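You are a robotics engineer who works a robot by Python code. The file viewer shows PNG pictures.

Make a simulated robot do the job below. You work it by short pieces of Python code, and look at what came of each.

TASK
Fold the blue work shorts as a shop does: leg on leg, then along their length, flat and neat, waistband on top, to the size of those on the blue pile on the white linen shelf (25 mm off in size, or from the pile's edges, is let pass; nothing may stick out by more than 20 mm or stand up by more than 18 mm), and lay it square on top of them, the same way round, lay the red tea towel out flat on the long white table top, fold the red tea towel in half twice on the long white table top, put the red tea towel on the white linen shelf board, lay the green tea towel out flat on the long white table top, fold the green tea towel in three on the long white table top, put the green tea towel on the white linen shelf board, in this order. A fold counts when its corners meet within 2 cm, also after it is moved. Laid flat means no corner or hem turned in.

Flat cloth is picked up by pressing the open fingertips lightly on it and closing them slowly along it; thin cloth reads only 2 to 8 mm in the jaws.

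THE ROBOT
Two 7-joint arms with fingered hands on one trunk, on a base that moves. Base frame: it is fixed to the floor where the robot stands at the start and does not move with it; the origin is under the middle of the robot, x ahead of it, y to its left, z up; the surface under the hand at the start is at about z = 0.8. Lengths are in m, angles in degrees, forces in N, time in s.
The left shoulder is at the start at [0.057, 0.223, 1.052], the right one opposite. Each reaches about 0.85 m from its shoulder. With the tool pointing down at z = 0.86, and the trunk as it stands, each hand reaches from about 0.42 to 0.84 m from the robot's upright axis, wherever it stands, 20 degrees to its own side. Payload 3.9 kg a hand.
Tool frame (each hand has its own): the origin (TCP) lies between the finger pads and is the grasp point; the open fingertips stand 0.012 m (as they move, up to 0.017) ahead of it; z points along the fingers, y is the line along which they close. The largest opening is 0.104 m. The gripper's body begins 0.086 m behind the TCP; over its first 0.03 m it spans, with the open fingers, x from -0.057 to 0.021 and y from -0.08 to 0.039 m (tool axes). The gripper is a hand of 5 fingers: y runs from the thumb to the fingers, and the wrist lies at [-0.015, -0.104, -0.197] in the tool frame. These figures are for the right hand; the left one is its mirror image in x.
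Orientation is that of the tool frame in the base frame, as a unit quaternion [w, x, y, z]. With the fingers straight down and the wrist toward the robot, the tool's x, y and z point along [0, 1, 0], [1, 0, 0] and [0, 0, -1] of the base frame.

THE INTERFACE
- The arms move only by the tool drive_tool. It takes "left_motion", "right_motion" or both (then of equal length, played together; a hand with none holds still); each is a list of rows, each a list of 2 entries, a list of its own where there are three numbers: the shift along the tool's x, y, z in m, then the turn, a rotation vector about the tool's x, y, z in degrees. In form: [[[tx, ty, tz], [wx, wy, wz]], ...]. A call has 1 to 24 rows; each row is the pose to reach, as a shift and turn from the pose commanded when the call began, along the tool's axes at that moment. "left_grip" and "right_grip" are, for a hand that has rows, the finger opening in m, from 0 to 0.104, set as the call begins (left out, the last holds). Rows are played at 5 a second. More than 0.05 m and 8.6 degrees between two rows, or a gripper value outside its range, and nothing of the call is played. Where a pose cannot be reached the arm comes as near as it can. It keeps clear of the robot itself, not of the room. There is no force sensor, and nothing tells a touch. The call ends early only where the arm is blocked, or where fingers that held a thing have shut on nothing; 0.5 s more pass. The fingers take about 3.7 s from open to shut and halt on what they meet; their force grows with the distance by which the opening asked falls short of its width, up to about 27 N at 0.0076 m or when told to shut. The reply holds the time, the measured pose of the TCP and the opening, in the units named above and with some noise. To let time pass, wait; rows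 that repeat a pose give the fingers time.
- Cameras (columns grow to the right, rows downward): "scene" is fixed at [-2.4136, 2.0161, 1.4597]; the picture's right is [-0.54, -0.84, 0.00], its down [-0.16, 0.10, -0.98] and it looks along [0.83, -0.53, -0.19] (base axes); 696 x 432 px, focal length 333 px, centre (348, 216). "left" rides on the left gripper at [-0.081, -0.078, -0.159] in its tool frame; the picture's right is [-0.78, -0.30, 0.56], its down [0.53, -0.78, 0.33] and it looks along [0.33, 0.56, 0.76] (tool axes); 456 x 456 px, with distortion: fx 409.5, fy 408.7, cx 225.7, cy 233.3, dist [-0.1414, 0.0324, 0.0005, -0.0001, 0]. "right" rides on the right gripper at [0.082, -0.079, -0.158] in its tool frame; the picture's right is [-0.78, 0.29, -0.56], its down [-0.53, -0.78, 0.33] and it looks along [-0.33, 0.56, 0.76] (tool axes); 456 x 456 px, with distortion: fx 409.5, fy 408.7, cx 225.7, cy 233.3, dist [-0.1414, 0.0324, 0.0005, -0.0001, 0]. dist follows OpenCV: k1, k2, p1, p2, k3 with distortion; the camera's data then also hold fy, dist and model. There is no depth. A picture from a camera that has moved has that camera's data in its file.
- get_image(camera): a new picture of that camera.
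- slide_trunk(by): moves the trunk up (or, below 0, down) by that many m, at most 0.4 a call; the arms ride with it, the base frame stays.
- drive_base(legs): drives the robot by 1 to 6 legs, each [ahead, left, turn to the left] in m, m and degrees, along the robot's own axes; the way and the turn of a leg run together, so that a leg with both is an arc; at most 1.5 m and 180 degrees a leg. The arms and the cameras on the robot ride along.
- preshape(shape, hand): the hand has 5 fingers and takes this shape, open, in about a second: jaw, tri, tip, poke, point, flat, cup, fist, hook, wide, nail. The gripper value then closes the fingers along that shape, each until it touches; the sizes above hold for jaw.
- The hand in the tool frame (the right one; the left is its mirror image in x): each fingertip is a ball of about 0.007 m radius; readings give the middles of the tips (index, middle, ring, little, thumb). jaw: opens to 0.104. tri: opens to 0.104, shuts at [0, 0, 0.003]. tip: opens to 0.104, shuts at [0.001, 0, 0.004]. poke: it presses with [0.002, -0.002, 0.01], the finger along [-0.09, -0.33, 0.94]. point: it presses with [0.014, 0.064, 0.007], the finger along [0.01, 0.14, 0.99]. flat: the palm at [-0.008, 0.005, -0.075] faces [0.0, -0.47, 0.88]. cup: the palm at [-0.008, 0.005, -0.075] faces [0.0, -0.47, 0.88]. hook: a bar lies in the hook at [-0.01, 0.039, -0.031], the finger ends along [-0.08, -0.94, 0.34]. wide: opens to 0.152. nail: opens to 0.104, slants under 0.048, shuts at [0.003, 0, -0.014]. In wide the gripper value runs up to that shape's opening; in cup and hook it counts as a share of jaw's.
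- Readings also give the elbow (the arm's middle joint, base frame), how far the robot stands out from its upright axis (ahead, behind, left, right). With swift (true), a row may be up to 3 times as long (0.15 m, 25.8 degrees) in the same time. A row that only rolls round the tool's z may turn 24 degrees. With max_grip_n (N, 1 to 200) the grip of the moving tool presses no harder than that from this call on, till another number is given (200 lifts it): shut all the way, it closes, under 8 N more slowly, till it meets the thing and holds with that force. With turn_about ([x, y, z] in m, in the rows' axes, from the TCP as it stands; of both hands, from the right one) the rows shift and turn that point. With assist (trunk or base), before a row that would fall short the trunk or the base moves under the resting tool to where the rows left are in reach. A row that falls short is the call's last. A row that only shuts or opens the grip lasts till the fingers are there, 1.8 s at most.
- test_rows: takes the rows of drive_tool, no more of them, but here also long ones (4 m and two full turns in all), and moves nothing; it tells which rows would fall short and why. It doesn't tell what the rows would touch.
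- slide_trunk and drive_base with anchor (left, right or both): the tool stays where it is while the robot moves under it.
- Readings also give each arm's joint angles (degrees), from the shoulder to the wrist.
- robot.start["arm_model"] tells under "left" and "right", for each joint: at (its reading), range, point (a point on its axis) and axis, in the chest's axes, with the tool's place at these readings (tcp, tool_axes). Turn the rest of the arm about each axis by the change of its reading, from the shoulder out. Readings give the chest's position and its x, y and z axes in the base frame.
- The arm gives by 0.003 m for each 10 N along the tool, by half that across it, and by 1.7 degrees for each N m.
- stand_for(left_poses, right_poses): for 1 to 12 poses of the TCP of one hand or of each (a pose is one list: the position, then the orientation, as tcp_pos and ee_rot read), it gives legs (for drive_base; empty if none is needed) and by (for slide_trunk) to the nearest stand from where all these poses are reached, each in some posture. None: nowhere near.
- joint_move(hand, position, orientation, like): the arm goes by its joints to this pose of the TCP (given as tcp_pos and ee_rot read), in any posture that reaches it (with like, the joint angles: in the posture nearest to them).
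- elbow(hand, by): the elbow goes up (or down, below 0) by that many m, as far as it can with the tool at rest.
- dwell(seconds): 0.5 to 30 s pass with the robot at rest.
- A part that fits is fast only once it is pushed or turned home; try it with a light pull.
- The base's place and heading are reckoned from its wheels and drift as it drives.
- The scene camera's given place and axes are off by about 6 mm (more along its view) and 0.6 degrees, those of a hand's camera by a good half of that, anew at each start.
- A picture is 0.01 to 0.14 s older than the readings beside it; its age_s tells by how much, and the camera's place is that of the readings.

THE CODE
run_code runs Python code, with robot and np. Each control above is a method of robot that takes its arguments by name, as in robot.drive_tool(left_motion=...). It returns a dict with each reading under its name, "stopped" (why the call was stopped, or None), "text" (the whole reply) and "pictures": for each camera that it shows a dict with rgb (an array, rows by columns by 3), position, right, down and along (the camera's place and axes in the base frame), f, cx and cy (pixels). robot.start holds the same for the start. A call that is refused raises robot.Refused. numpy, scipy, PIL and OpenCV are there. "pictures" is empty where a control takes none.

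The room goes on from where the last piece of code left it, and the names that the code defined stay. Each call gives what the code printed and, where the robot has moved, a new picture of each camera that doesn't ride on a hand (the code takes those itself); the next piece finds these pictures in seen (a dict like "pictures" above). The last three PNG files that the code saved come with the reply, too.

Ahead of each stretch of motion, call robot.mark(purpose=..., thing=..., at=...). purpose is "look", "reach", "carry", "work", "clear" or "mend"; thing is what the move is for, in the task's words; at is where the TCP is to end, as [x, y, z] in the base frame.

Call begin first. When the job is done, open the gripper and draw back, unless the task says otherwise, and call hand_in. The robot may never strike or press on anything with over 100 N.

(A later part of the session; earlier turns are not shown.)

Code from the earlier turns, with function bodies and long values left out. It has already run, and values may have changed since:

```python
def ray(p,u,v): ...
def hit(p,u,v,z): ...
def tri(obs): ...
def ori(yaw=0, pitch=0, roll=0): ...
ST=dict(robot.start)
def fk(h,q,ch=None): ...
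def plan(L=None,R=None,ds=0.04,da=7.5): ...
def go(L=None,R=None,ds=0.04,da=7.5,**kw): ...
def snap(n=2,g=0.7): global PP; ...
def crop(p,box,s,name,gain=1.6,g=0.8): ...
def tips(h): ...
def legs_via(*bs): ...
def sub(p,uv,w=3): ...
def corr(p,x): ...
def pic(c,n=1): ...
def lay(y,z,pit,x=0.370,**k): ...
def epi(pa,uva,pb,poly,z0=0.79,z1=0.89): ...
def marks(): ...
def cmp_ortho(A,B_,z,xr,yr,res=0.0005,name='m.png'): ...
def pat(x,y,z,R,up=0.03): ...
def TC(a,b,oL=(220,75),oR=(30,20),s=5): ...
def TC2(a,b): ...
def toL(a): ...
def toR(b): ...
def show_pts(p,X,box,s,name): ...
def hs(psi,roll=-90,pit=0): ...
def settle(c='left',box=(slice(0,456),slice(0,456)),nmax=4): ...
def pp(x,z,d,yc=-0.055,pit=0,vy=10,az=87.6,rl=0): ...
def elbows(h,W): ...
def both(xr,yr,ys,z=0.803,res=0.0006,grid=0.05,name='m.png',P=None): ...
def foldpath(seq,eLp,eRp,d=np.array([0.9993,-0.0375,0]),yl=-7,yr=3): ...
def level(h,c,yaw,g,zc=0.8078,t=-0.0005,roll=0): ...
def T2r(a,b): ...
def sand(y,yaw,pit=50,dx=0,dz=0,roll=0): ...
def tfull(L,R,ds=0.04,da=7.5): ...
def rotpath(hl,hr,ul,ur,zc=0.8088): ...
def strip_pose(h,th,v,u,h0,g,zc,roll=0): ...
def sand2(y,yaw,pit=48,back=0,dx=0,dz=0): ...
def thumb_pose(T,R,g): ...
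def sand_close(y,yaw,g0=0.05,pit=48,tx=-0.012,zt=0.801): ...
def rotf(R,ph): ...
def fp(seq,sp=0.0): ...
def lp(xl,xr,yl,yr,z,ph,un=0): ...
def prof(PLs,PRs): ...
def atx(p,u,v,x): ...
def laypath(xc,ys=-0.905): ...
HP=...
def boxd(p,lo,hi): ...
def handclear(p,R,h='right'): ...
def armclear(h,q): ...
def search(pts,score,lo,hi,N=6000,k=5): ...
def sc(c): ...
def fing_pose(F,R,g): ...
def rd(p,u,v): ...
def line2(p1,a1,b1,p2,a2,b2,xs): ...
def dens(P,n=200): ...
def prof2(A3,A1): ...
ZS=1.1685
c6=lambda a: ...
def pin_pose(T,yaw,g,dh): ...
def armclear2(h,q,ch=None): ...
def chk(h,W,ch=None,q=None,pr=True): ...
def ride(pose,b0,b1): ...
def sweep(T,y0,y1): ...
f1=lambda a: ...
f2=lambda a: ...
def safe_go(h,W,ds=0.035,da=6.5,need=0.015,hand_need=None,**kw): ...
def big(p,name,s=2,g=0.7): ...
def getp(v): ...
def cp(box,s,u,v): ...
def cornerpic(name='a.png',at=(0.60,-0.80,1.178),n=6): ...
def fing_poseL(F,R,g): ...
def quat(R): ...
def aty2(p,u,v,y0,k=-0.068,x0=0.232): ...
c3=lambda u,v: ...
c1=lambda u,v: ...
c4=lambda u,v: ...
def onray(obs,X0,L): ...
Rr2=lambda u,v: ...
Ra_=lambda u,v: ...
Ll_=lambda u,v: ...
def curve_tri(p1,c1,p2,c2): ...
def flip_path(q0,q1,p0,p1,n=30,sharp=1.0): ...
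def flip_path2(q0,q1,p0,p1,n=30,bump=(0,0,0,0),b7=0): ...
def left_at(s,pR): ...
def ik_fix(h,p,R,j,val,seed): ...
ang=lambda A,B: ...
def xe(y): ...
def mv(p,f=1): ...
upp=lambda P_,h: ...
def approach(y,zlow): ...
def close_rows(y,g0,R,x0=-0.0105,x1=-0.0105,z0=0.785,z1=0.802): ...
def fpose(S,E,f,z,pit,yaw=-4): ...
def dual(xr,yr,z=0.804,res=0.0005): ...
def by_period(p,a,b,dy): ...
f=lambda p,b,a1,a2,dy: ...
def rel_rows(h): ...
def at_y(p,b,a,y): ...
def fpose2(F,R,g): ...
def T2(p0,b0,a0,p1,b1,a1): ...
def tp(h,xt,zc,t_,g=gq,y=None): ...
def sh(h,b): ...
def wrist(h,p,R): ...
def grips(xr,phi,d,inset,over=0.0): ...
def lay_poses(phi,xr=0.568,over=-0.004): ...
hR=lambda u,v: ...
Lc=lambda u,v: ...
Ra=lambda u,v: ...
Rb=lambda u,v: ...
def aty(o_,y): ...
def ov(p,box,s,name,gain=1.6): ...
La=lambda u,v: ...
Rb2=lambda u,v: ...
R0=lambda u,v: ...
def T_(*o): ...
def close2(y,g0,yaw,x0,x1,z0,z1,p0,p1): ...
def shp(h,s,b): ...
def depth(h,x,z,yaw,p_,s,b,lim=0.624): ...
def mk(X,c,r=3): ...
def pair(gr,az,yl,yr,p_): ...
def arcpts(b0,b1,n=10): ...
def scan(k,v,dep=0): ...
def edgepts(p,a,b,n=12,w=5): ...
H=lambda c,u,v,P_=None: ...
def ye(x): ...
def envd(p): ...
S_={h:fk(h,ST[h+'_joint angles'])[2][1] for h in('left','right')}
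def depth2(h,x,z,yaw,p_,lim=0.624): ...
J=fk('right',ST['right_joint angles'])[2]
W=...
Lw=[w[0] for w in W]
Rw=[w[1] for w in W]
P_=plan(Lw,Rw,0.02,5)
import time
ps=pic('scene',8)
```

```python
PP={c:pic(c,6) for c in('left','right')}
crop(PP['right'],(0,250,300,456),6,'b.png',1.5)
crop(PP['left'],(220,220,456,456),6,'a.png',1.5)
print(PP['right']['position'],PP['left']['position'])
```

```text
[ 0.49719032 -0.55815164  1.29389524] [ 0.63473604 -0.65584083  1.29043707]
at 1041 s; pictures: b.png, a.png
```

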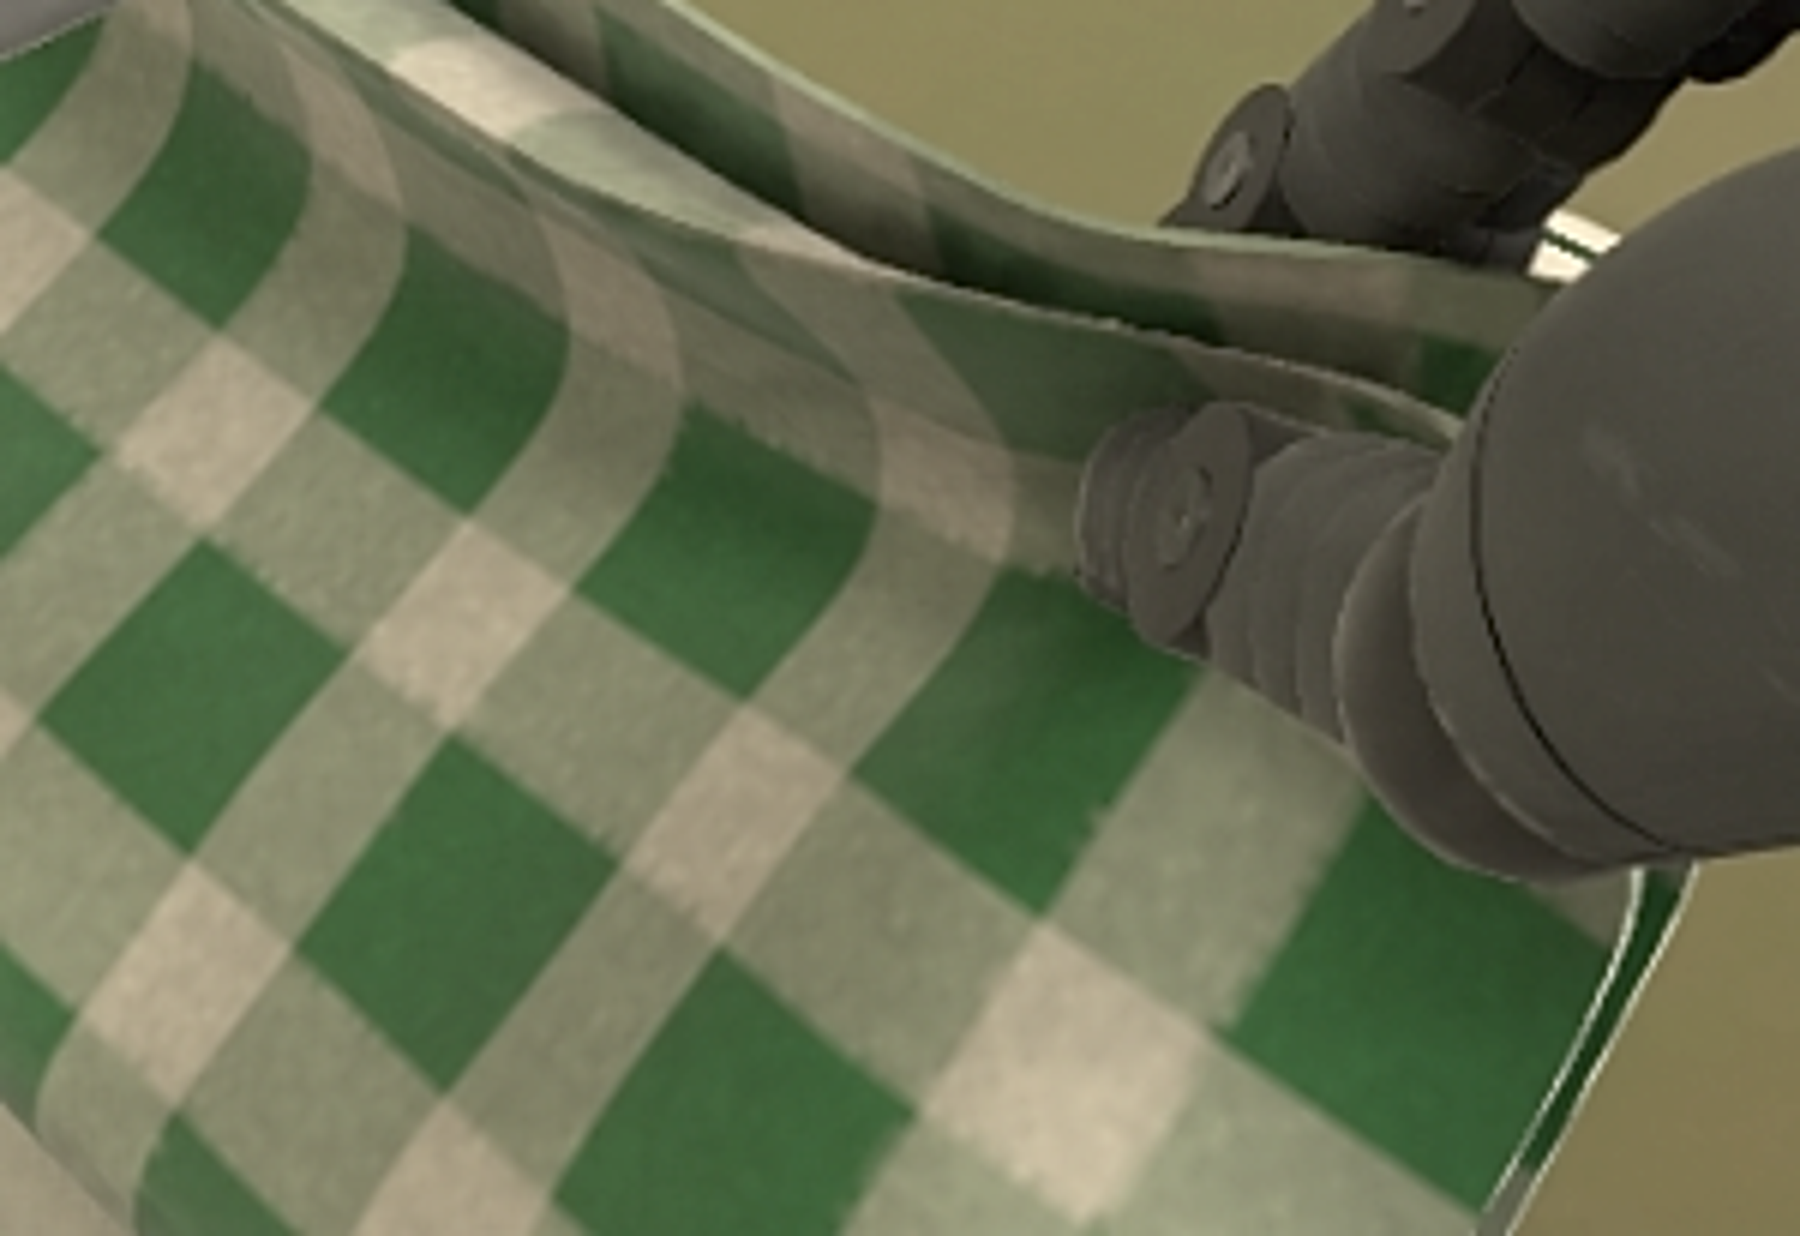

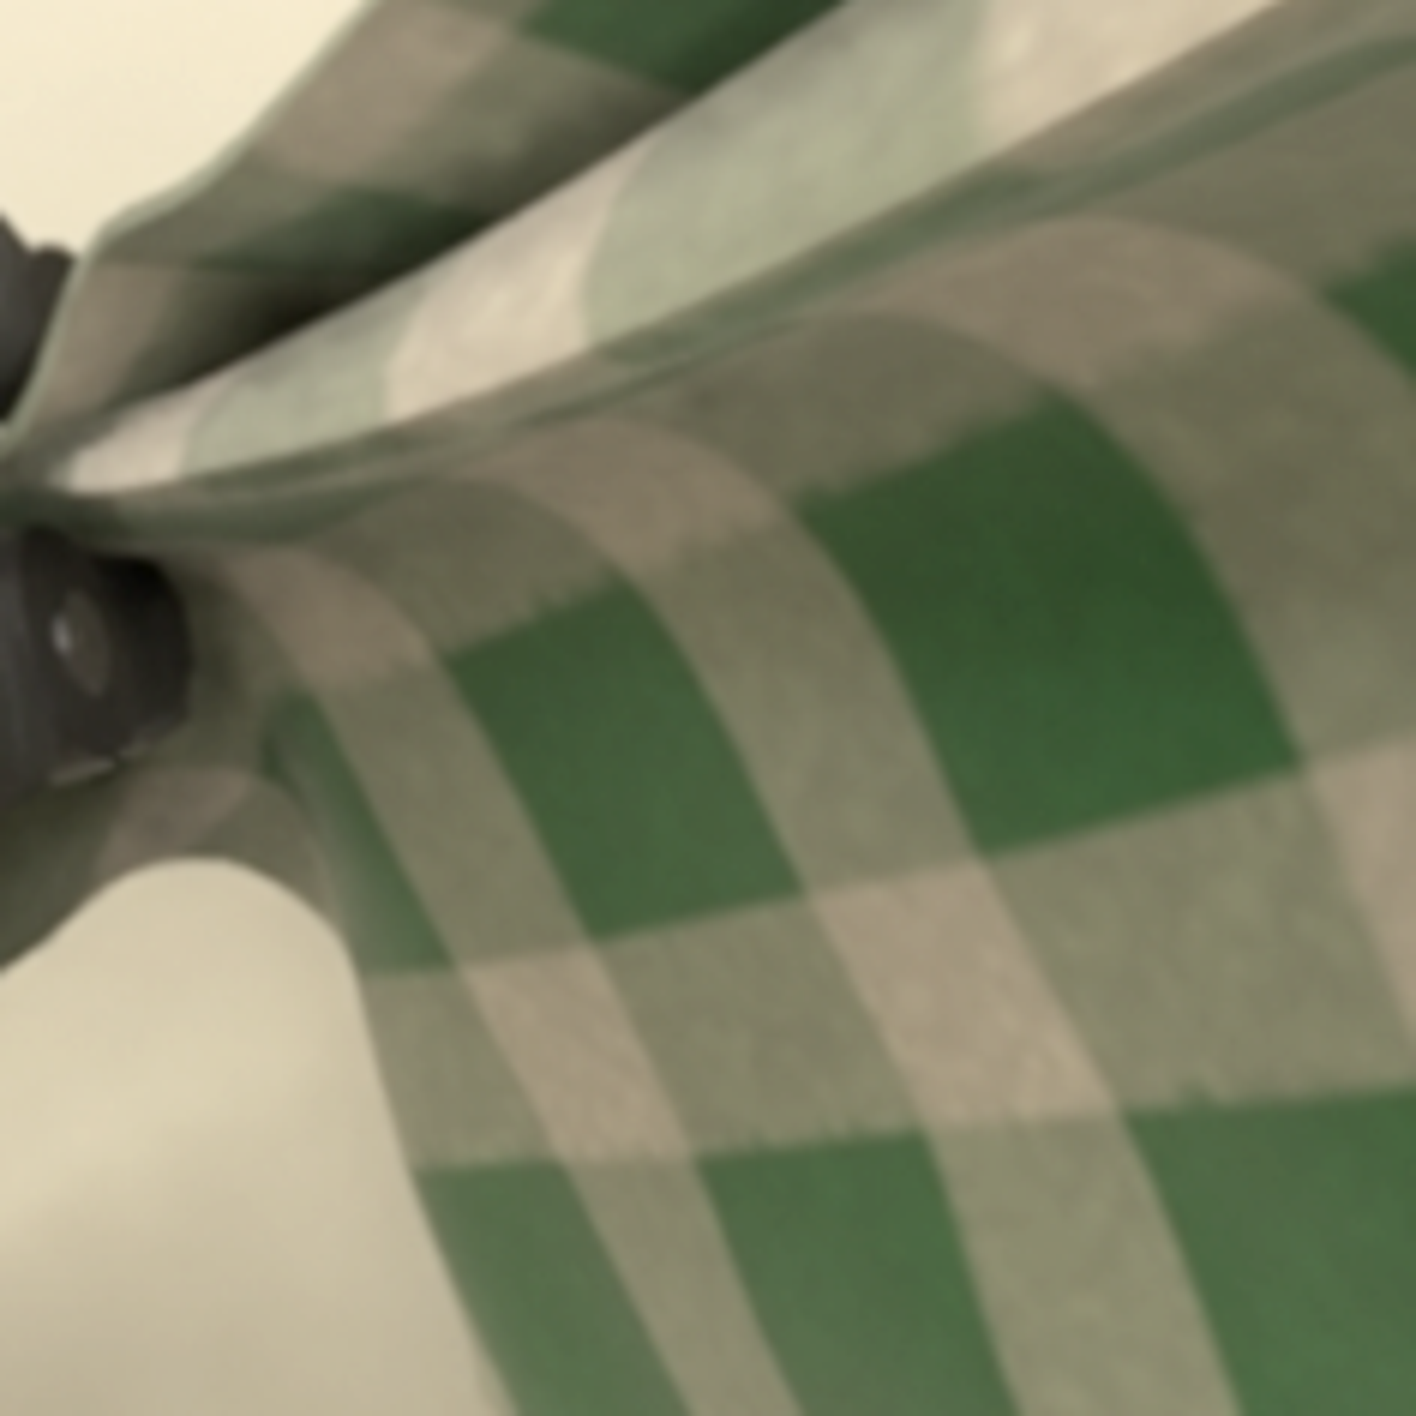

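```python
Rk=lambda u,v:(PP['right'],u/6-.5,250+v/6-.5)
Lk=lambda u,v:(PP['left'],220+u/6-.5,220+v/6-.5)
for a_,b_ in(((97,235),(982,858)),((220,335),(1305,768)),((190,62),(790,500)),((0,365),(1125,1113)),((312,165),(1060,395))):
    X,e=tri([Rk(*a_),Lk(*b_)]);print(X.round(4),e)
def aty2(o_,yf):
    p,u,v=o_;r=ray(p,u,v);o=np.array(p['position']);return (o+r*(yf-o[1])/r[1]).round(4)
for yy in(-0.765,-0.775,-0.785):
    print(yy)
    for row in([(1480,1215),(1043,917),(748,700),(470,517),(220,335)],[(445,1095),(190,855)],[(178,1112)],[(40,1135),(135,1230)]):
        print('  ',[aty2(Rk(*q_),yy).tolist() for q_ in row])
```

```text
[ 0.6717 -0.7045  1.2713] [0.0142, 0.0142]
[ 0.7852 -0.8419  1.2356] [0.014, 0.014]
[ 0.0952 -0.1835  1.3284] [0.0047, 0.0047]
[ 0.7311 -0.7567  1.2411] [0.0144, 0.0144]
[ 1.4939 -1.5972  1.1967] [0.0042, 0.0042]
-0.765
   [[0.5332, -0.765, 1.2535], [0.578, -0.765, 1.2544], [0.6139, -0.765, 1.2556], [0.652, -0.765, 1.2547], [0.6934, -0.765, 1.2548]]
   [[0.621, -0.765, 1.21], [0.6606, -0.765, 1.2113]]
   [[0.6461, -0.765, 1.1917]]
   [[0.6592, -0.765, 1.1804], [0.6436, -0.765, 1.1804]]
-0.775
   [[0.5349, -0.775, 1.2515], [0.5819, -0.775, 1.2525], [0.6196, -0.775, 1.2538], [0.6595, -0.775, 1.2528], [0.7029, -0.775, 1.2529]]
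   [[0.627, -0.775, 1.206], [0.6685, -0.775, 1.2073]]
   [[0.6534, -0.775, 1.1868]]
   [[0.6671, -0.775, 1.1749], [0.6507, -0.775, 1.1749]]
-0.785
   [[0.5367, -0.785, 1.2496], [0.5858, -0.785, 1.2506], [0.6252, -0.785, 1.2519], [0.6669, -0.785, 1.2509], [0.7123, -0.785, 1.251]]
   [[0.633, -0.785, 1.2019], [0.6764, -0.785, 1.2033]]
   [[0.6606, -0.785, 1.1818]]
   [[0.6749, -0.785, 1.1694], [0.6578, -0.785, 1.1694]]
at 1041 s; pictures: none, as the robot has not moved
```

```python
W=[pair([0.574,-0.750,1.296],-1.3,-50,-43,68),pair([0.574,-0.750,1.286],-1.3,-50,-43,67),pair([0.575,-0.738,1.267],-1.6,-51,-43,64),pair([0.576,-0.715,1.243],-2,-53,-44,59),pair([0.577,-0.690,1.220],-2.3,-55,-45,54),pair([0.578,-0.668,1.203],-2.6,-56,-46,51),pair([0.578,-0.658,1.194],-2.6,-57,-47,50)]
Lw=[w[0] for w in W];Rw=[w[1] for w in W]
for h,w_ in(('left',Lw),('right',Rw)): print(chk(h,w_)[0])
print(tfull(Lw,Rw))
for w in Rw: print([round(envd(w[0]+w[1]@np.array(c))-r_,3) for c,r_ in HP])
```

```text
[ 0.809 -0.755  1.296] [ 97.  22. -41.  20.   1.  -6.  39.] 0.0 elbow [ 0.496 -0.349  1.185] arm 0.053 hand 0.063
[ 0.809 -0.755  1.286] [ 96.  23. -42.  23.   3.  -7.  39.] 0.0 elbow [ 0.5   -0.346  1.179] arm 0.053 hand 0.058
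[ 0.81  -0.745  1.267] [ 94.  28. -48.  32.  14. -12.  37.] 0.0 elbow [ 0.517 -0.326  1.167] arm 0.059 hand 0.059
[ 0.811 -0.723  1.243] [ 92.  36. -55.  41.  30. -17.  30.] 0.0 elbow [ 0.542 -0.289  1.155] arm 0.071 hand 0.04
[ 0.812 -0.699  1.22 ] [ 91.  42. -59.  48.  42. -22.  23.] 0.0 elbow [ 0.557 -0.259  1.15 ] arm 0.087 hand 0.018
[ 0.813 -0.679  1.203] [ 90.  46. -60.  53.  48. -24.  21.] 0.0 elbow [ 0.565 -0.238  1.146] arm 0.102 hand 0.001
[ 0.813 -0.669  1.194] [ 89.  48. -61.  55.  52. -24.  19.] 0.0 elbow [ 0.568 -0.227  1.142] arm 0.105 hand -0.008
0.052767262896843845
[ 0.574 -0.75   1.296] [107. -20. -90.  31.  -3. -32.  98.] 0.0 elbow [ 0.112 -0.534  1.222] arm -0.005 hand 0.002
[ 0.574 -0.75   1.286] [107. -19. -90.  32.  -3. -33.  97.] 0.0 elbow [ 0.109 -0.539  1.223] arm -0.007 hand -0.003
[ 0.575 -0.738  1.267] [106. -18. -90.  37.   2. -36.  93.] 0.0 elbow [ 0.105 -0.544  1.218] arm -0.004 hand 0.002
[ 0.576 -0.715  1.243] [106. -18. -90.  42.   9. -42.  87.] 0.0 elbow [ 0.105 -0.544  1.218] arm 0.017 hand 0.007
[ 0.577 -0.69   1.22 ] [106. -19. -89.  46.  15. -48.  83.] 0.0 elbow [ 0.109 -0.54   1.218] arm 0.024 hand 0.016
[ 0.578 -0.668  1.203] [106. -20. -89.  48.  17. -53.  82.] 0.0 elbow [ 0.113 -0.535  1.218] arm 0.026 hand 0.001
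[ 0.578 -0.658  1.194] [106. -21. -90.  49.  18. -55.  83.] 0.0003 elbow [ 0.116 -0.531  1.217] arm 0.027 hand -0.008
-0.006907228996724586
every row is in reach
[np.float64(0.078), np.float64(0.1), np.float64(0.056), np.float64(0.088), np.float64(0.088), np.float64(0.108), np.float64(0.106), np.float64(0.03), np.float64(0.065), np.float64(0.027), np.float64(0.083), np.float64(0.002)]
[np.float64(0.07), np.float64(0.092), np.float64(0.049), np.float64(0.079), np.float64(0.078), np.float64(0.099), np.float64(0.096), np.float64(0.022), np.float64(0.056), np.float64(0.02), np.float64(0.079), np.float64(-0.003)]
[np.float64(0.058), np.float64(0.079), np.float64(0.04), np.float64(0.063), np.float64(0.061), np.float64(0.082), np.float64(0.079), np.float64(0.017), np.float64(0.045), np.float64(0.011), np.float64(0.085), np.float64(0.002)]
[np.float64(0.048), np.float64(0.065), np.float64(0.037), np.float64(0.045), np.float64(0.039), np.float64(0.063), np.float64(0.058), np.float64(0.032), np.float64(0.04), np.float64(0.007), np.float64(0.094), np.float64(0.023)]
[np.float64(0.038), np.float64(0.058), np.float64(0.018), np.float64(0.035), np.float64(0.022), np.float64(0.049), np.float64(0.04), np.float64(0.025), np.float64(0.045), np.float64(0.016), np.float64(0.108), np.float64(0.048)]
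[np.float64(0.021), np.float64(0.04), np.float64(0.001), np.float64(0.036), np.float64(0.018), np.float64(0.047), np.float64(0.035), np.float64(0.014), np.float64(0.049), np.float64(0.032), np.float64(0.123), np.float64(0.067)]
[np.float64(0.012), np.float64(0.031), np.float64(-0.008), np.float64(0.031), np.float64(0.022), np.float64(0.048), np.float64(0.036), np.float64(0.012), np.float64(0.045), np.float64(0.041), np.float64(0.13), np.float64(0.074)]
at 1041 s; pictures: scene
```

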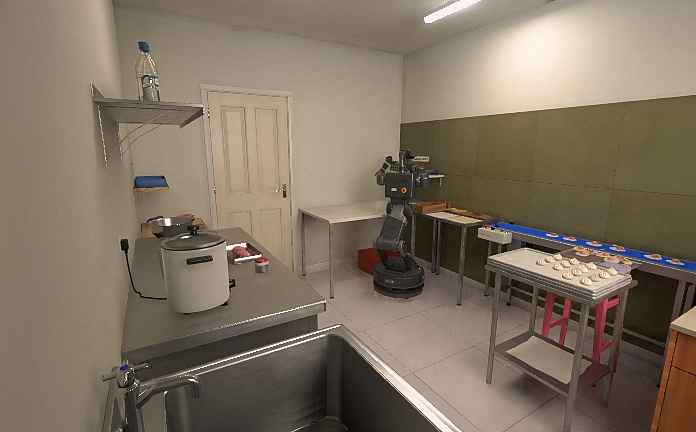

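```python
W[0]=pair([0.574,-0.749,1.297],-0.9,-50,-43,68);W[1]=pair([0.574,-0.749,1.287],-0.9,-50,-43,67)
Lw=[w[0] for w in W];Rw=[w[1] for w in W]
robot.mark(purpose='carry',thing='green tea towel',at=Lw[-1][0].tolist())
go(Lw[:5],Rw[:5],[0.009,0.01,0.011,0.011,0.011],4);print(ST['right_elbow'],armclear2('right',ST['right_joint angles']))
snap(4)
ps=pic('scene',8);crop(ps,(370,140,460,200),16,'a.png',1.3)
```

```text
t 1045.3 stop None base [0.0428, -0.207, -62.3] chest [0.0398, -0.1971, 1.1563] trunk [-0.268, 0.124]
  left [ 0.8114 -0.6986  1.2227] err [-0.0007  0.0008  0.0027] 0.2 gap 0.0 q [93.9, 42.9, -66.3, 48.6, 41.3, -20.2, 30.6]
  right [ 0.576  -0.6892  1.2213] err [-0.001   0.0008  0.0013] 0.3 gap 0.0 q [106.0, -18.3, -90.1, 46.9, 14.9, -48.3, 83.9]
[0.103, -0.541, 1.223] 0.026279471551276176
at 1045 s; pictures: scene, h.png, a.png
```

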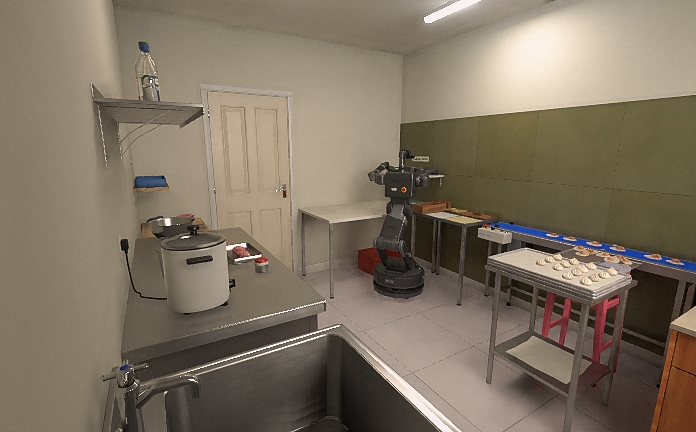

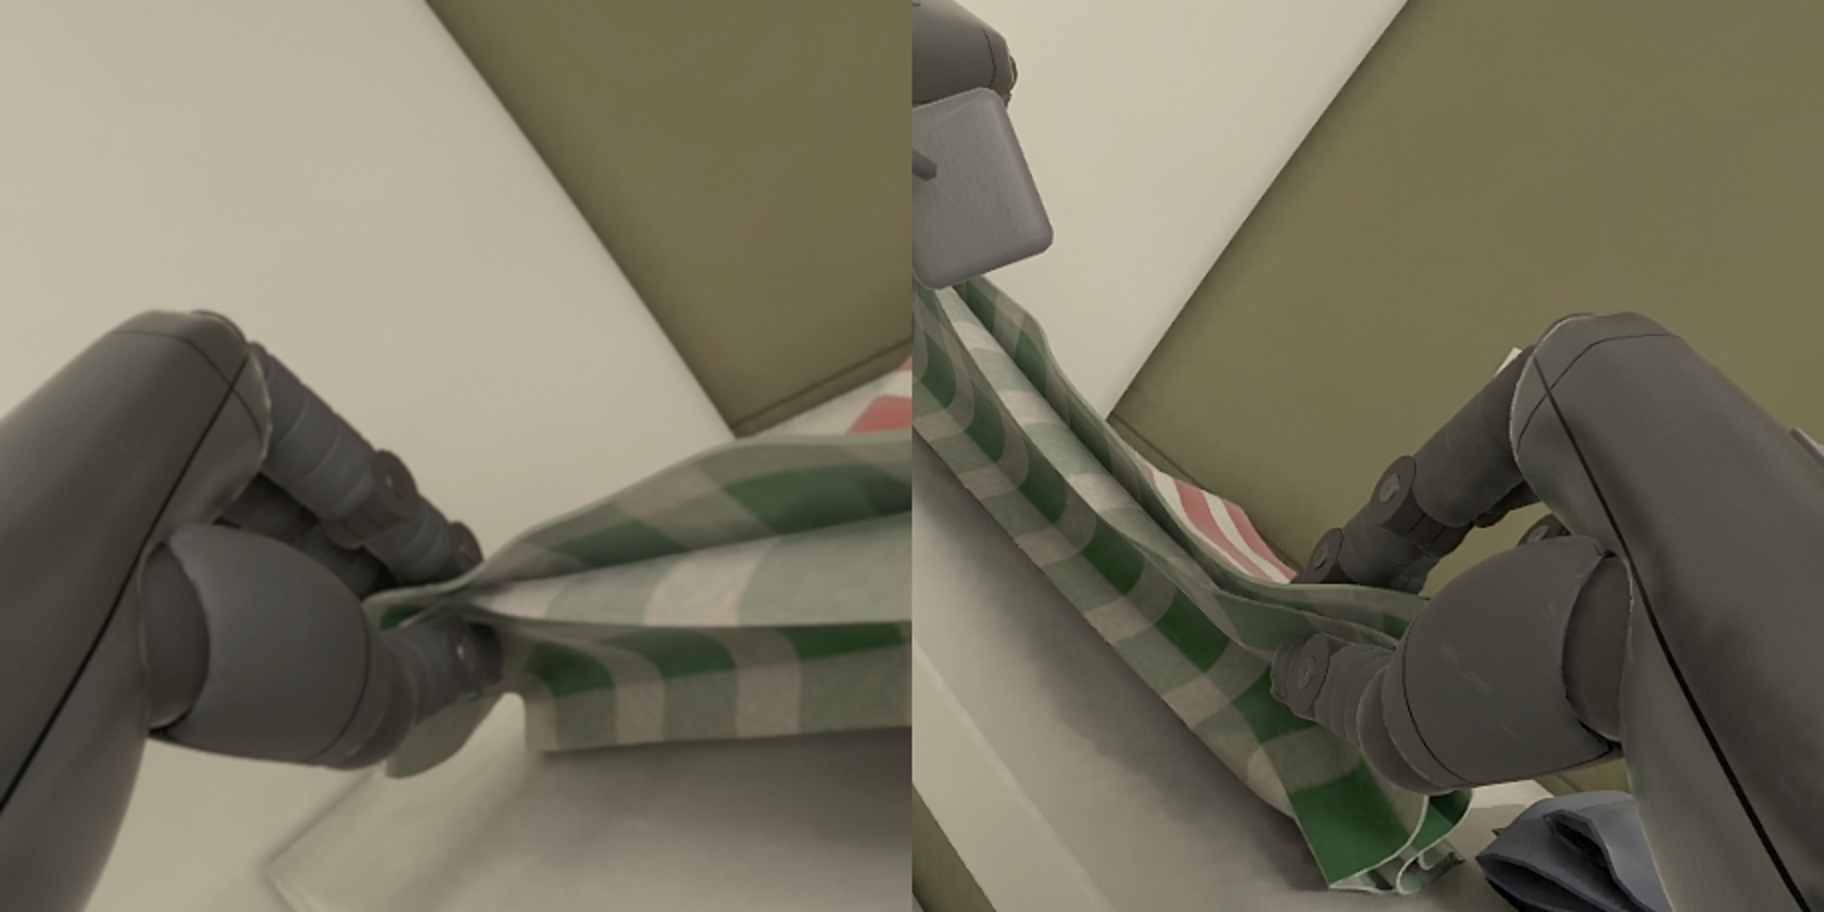

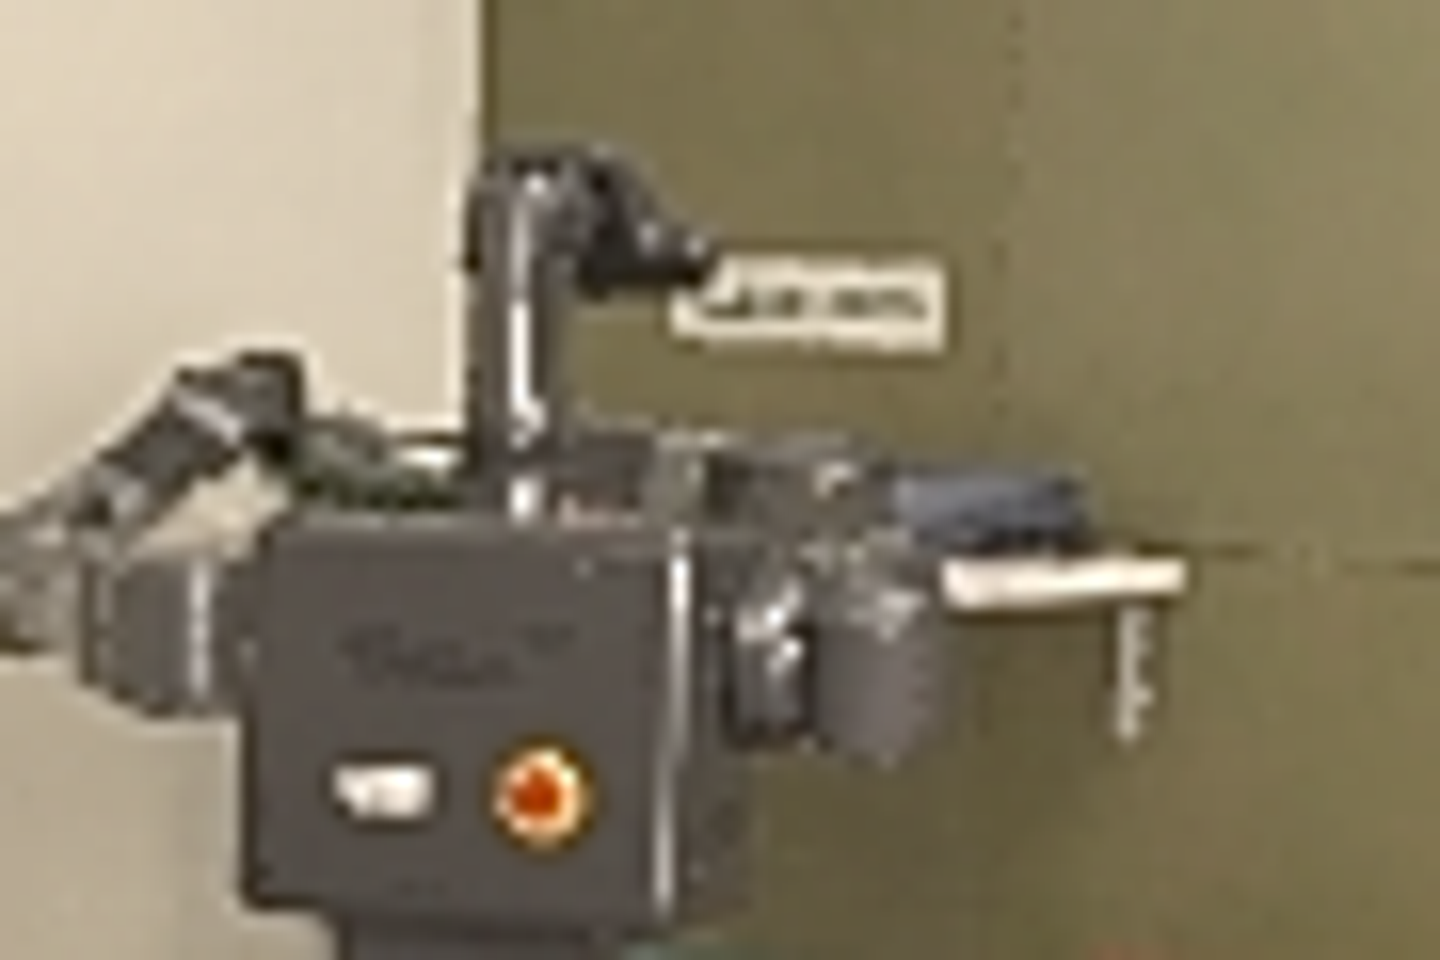

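```python
PP={c:pic(c,8) for c in('left','right')}
crop(PP['right'],(170,370,350,456),10,'b.png',1.7)
crop(PP['left'],(110,280,400,456),6,'a.png',1.4)
for nm,c,u,v,z in(('edge','right',915,652,ZS),('edge','right',1110,905,ZS),('edge','left',270,868,ZS),('edge','left',322,908,ZS),('touch','left',545,752,ZS+0.004),('touch','left',900,728,ZS+0.004),('touch','right',1110,645,ZS+0.004),('touch','right',1290,812,ZS+0.004),('end','right',1332,885,ZS+0.002),('end','right',1405,893,ZS+0.002),('end','right',1462,860,ZS+0.002),('pile','right',1478,858,1.18),('corner','left',736,435,ZS)):
    p,u_,v_=H(c,u,v);print(nm,c,hit(p,u_,v_,z).round(4))
print(PP['left']['position'],PP['right']['position'])
```

```text
edge right [ 0.6249 -0.6343  1.1685]
edge right [ 0.5561 -0.6316  1.1685]
edge left [ 0.9543 -0.6589  1.1685]
edge left [ 0.8828 -0.6512  1.1685]
touch left [ 0.8346 -0.7124  1.1725]
touch left [ 0.7269 -0.7085  1.1725]
touch right [ 0.6284 -0.6996  1.1725]
touch right [ 0.5607 -0.7033  1.1725]
end right [ 0.5402 -0.6939  1.1705]
end right [ 0.529  -0.7198  1.1705]
end right [ 0.5265 -0.7708  1.1705]
pile right [ 0.5219 -0.7515  1.18  ]
corner left [ 0.957  -1.0196  1.1685]
[ 0.64423114 -0.60447731  1.2494917 ] [ 0.50691916 -0.51260719  1.251633  ]
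at 1045 s; pictures: b.png, a.png
```

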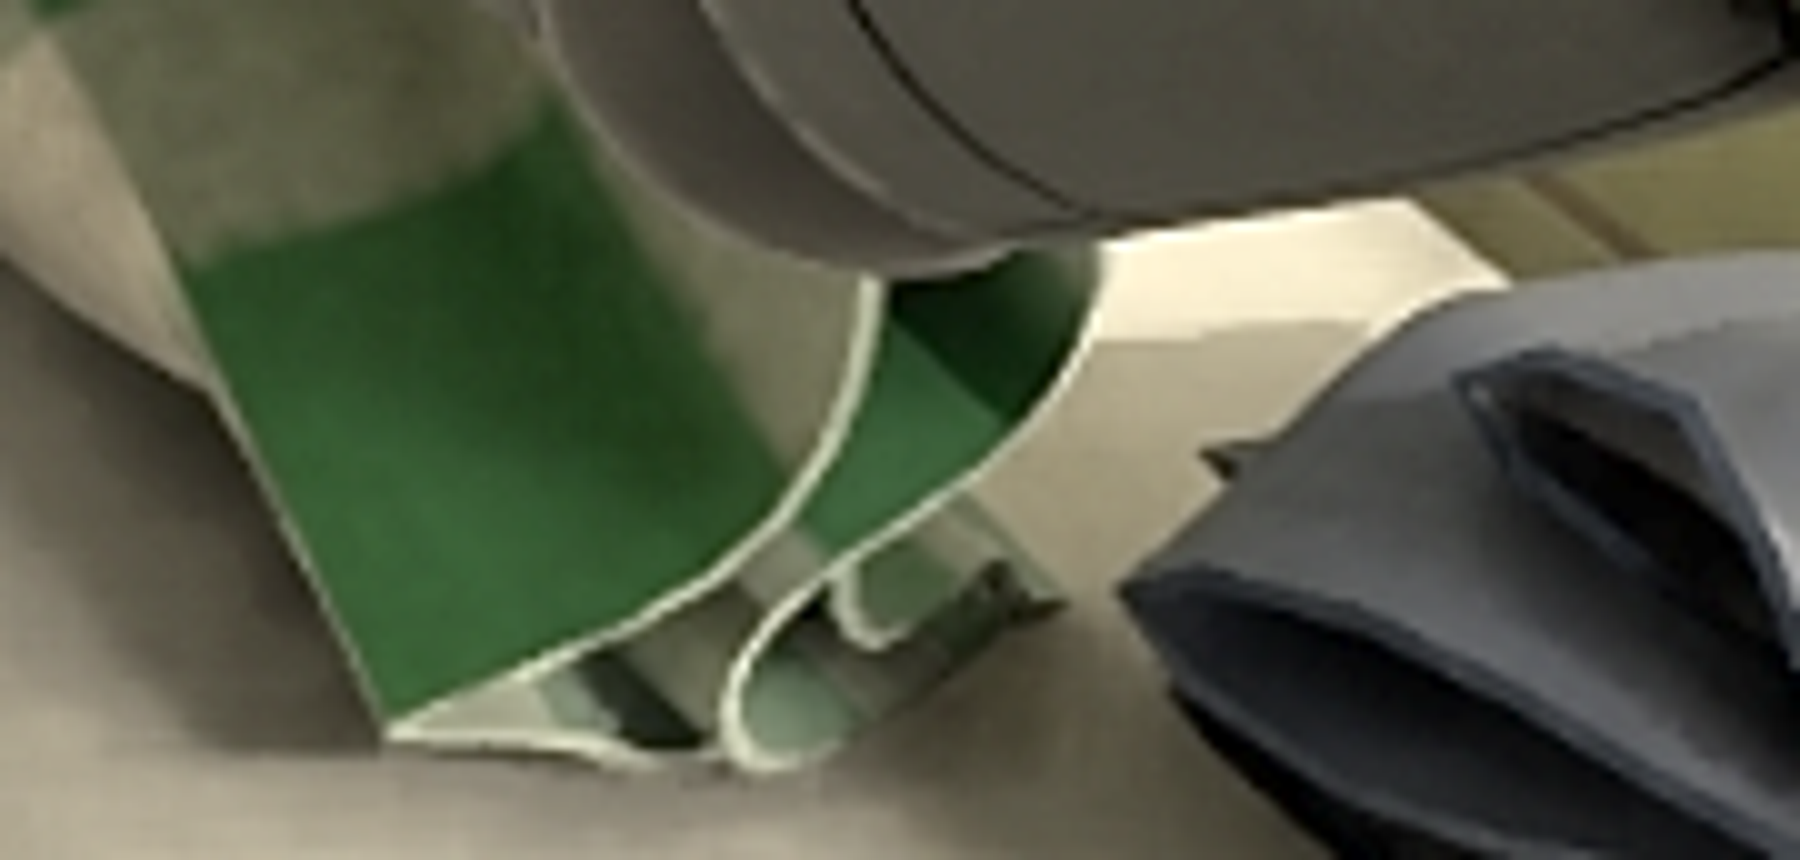

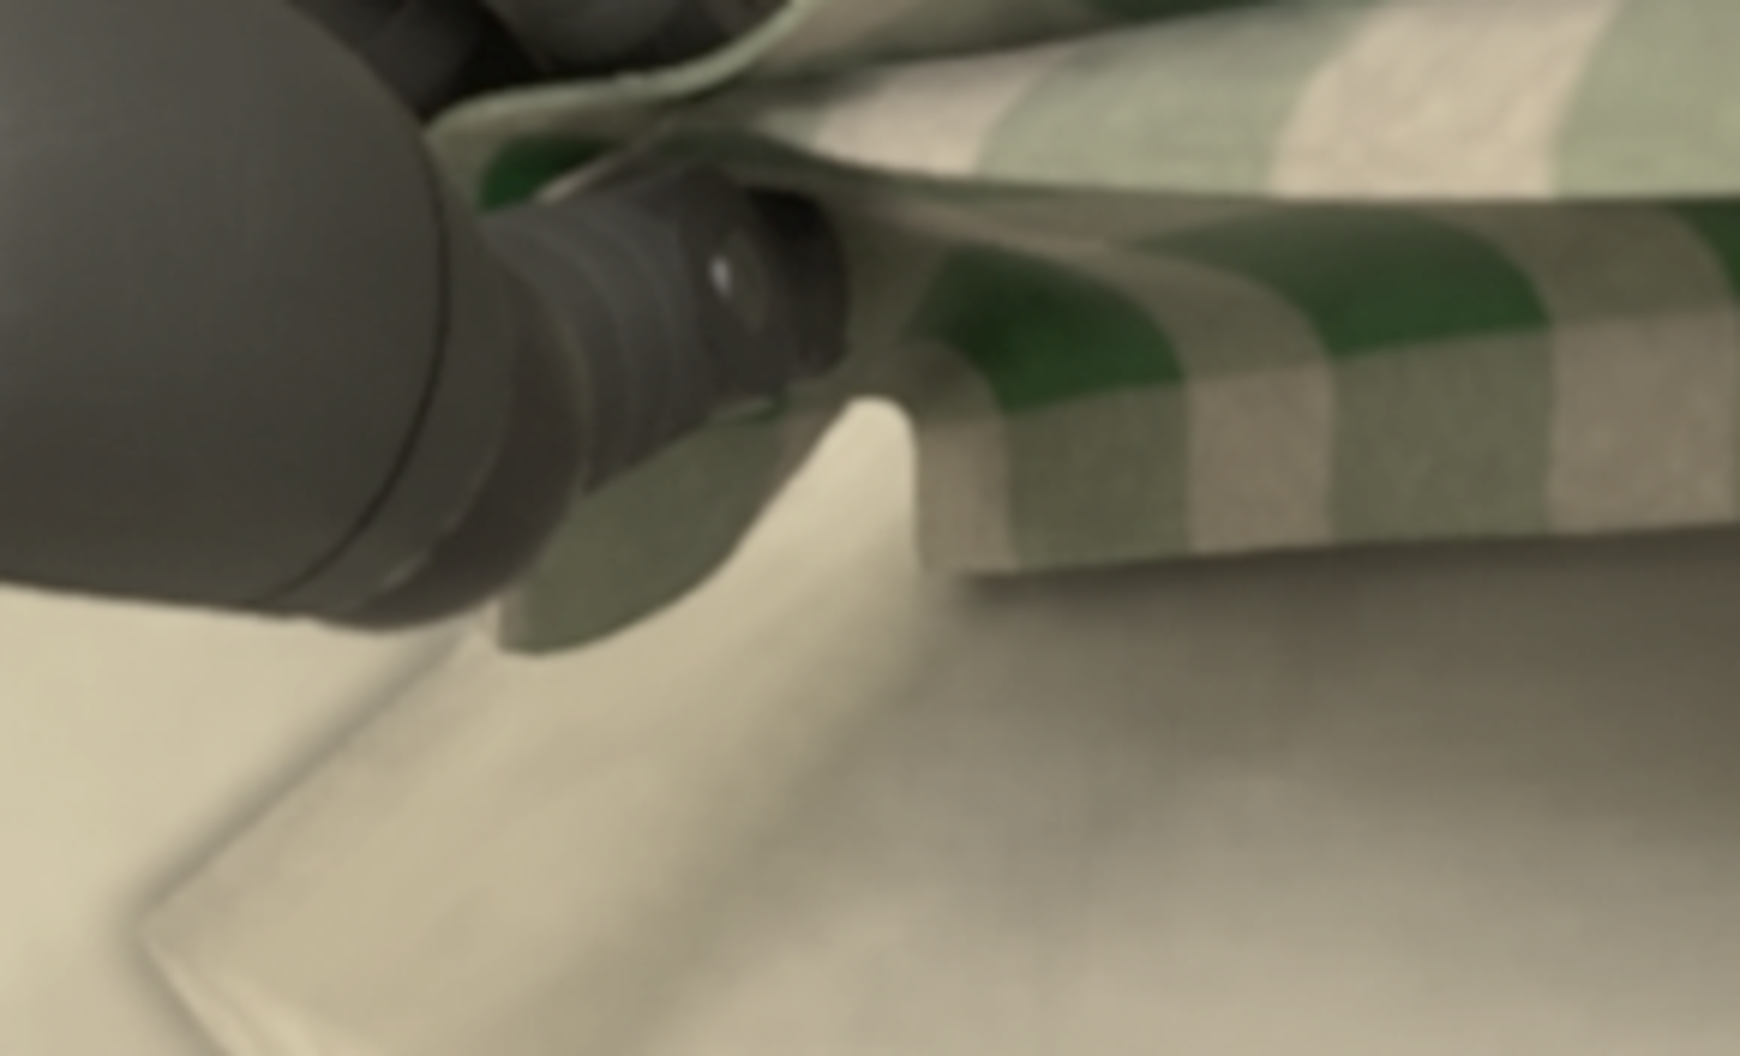

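```python
W=[pair([0.578,-0.668,1.207],-2.6,-56,-46,51),pair([0.578,-0.648,1.196],-2.6,-57,-47,49)]
Lw=[w[0] for w in W];Rw=[w[1] for w in W]
t=tfull(Lw,Rw);print(t);chk('right',Rw)
if t.startswith('every'):
    go(Lw,Rw,0.009,4);print(ST['right_elbow'],armclear2('right',ST['right_joint angles']))
    snap(6)
    crop(PP['right'],(150,330,350,456),9,'b.png',1.7)
    print(tips('left'),tips('right'))
```

```text
every row is in reach
[ 0.578 -0.668  1.207] [106. -20. -90.  48.  18. -52.  82.] 0.0 elbow [ 0.113 -0.534  1.222] arm 0.029 hand 0.005
[ 0.578 -0.648  1.196] [106. -21. -90.  50.  20. -57.  83.] 0.0012 elbow [ 0.116 -0.529  1.221] arm 0.031 hand -0.005
t 1046.9 stop None base [0.0428, -0.207, -62.3] chest [0.0408, -0.1976, 1.1514] trunk [-0.268, 0.124]
  left [ 0.8124 -0.6574  1.1986] err [-0.0006  0.0013  0.0026] 0.2 gap 0.0 q [94.2, 51.4, -69.2, 57.9, 53.2, -24.2, 23.9]
  right [ 0.5768 -0.6468  1.197 ] err [-0.0012  0.0012  0.001 ] 0.3 gap 0.0 q [107.7, -21.2, -90.7, 50.4, 21.2, -57.3, 82.8]
[0.113, -0.528, 1.224] 0.033599236739343744
[[ 0.8091 -0.6659  1.1982]
 [ 0.8253 -0.6537  1.1965]
 [ 0.8363 -0.6423  1.1979]
 [ 0.8428 -0.6268  1.2091]
 [ 0.8116 -0.6539  1.1906]] [[ 0.5852 -0.6477  1.1972]
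 [ 0.5765 -0.6549  1.1962]
 [ 0.5579 -0.6663  1.1971]
 [ 0.5566 -0.6879  1.2361]
 [ 0.574  -0.6434  1.1856]]
at 1047 s; pictures: scene, h.png, b.png
```

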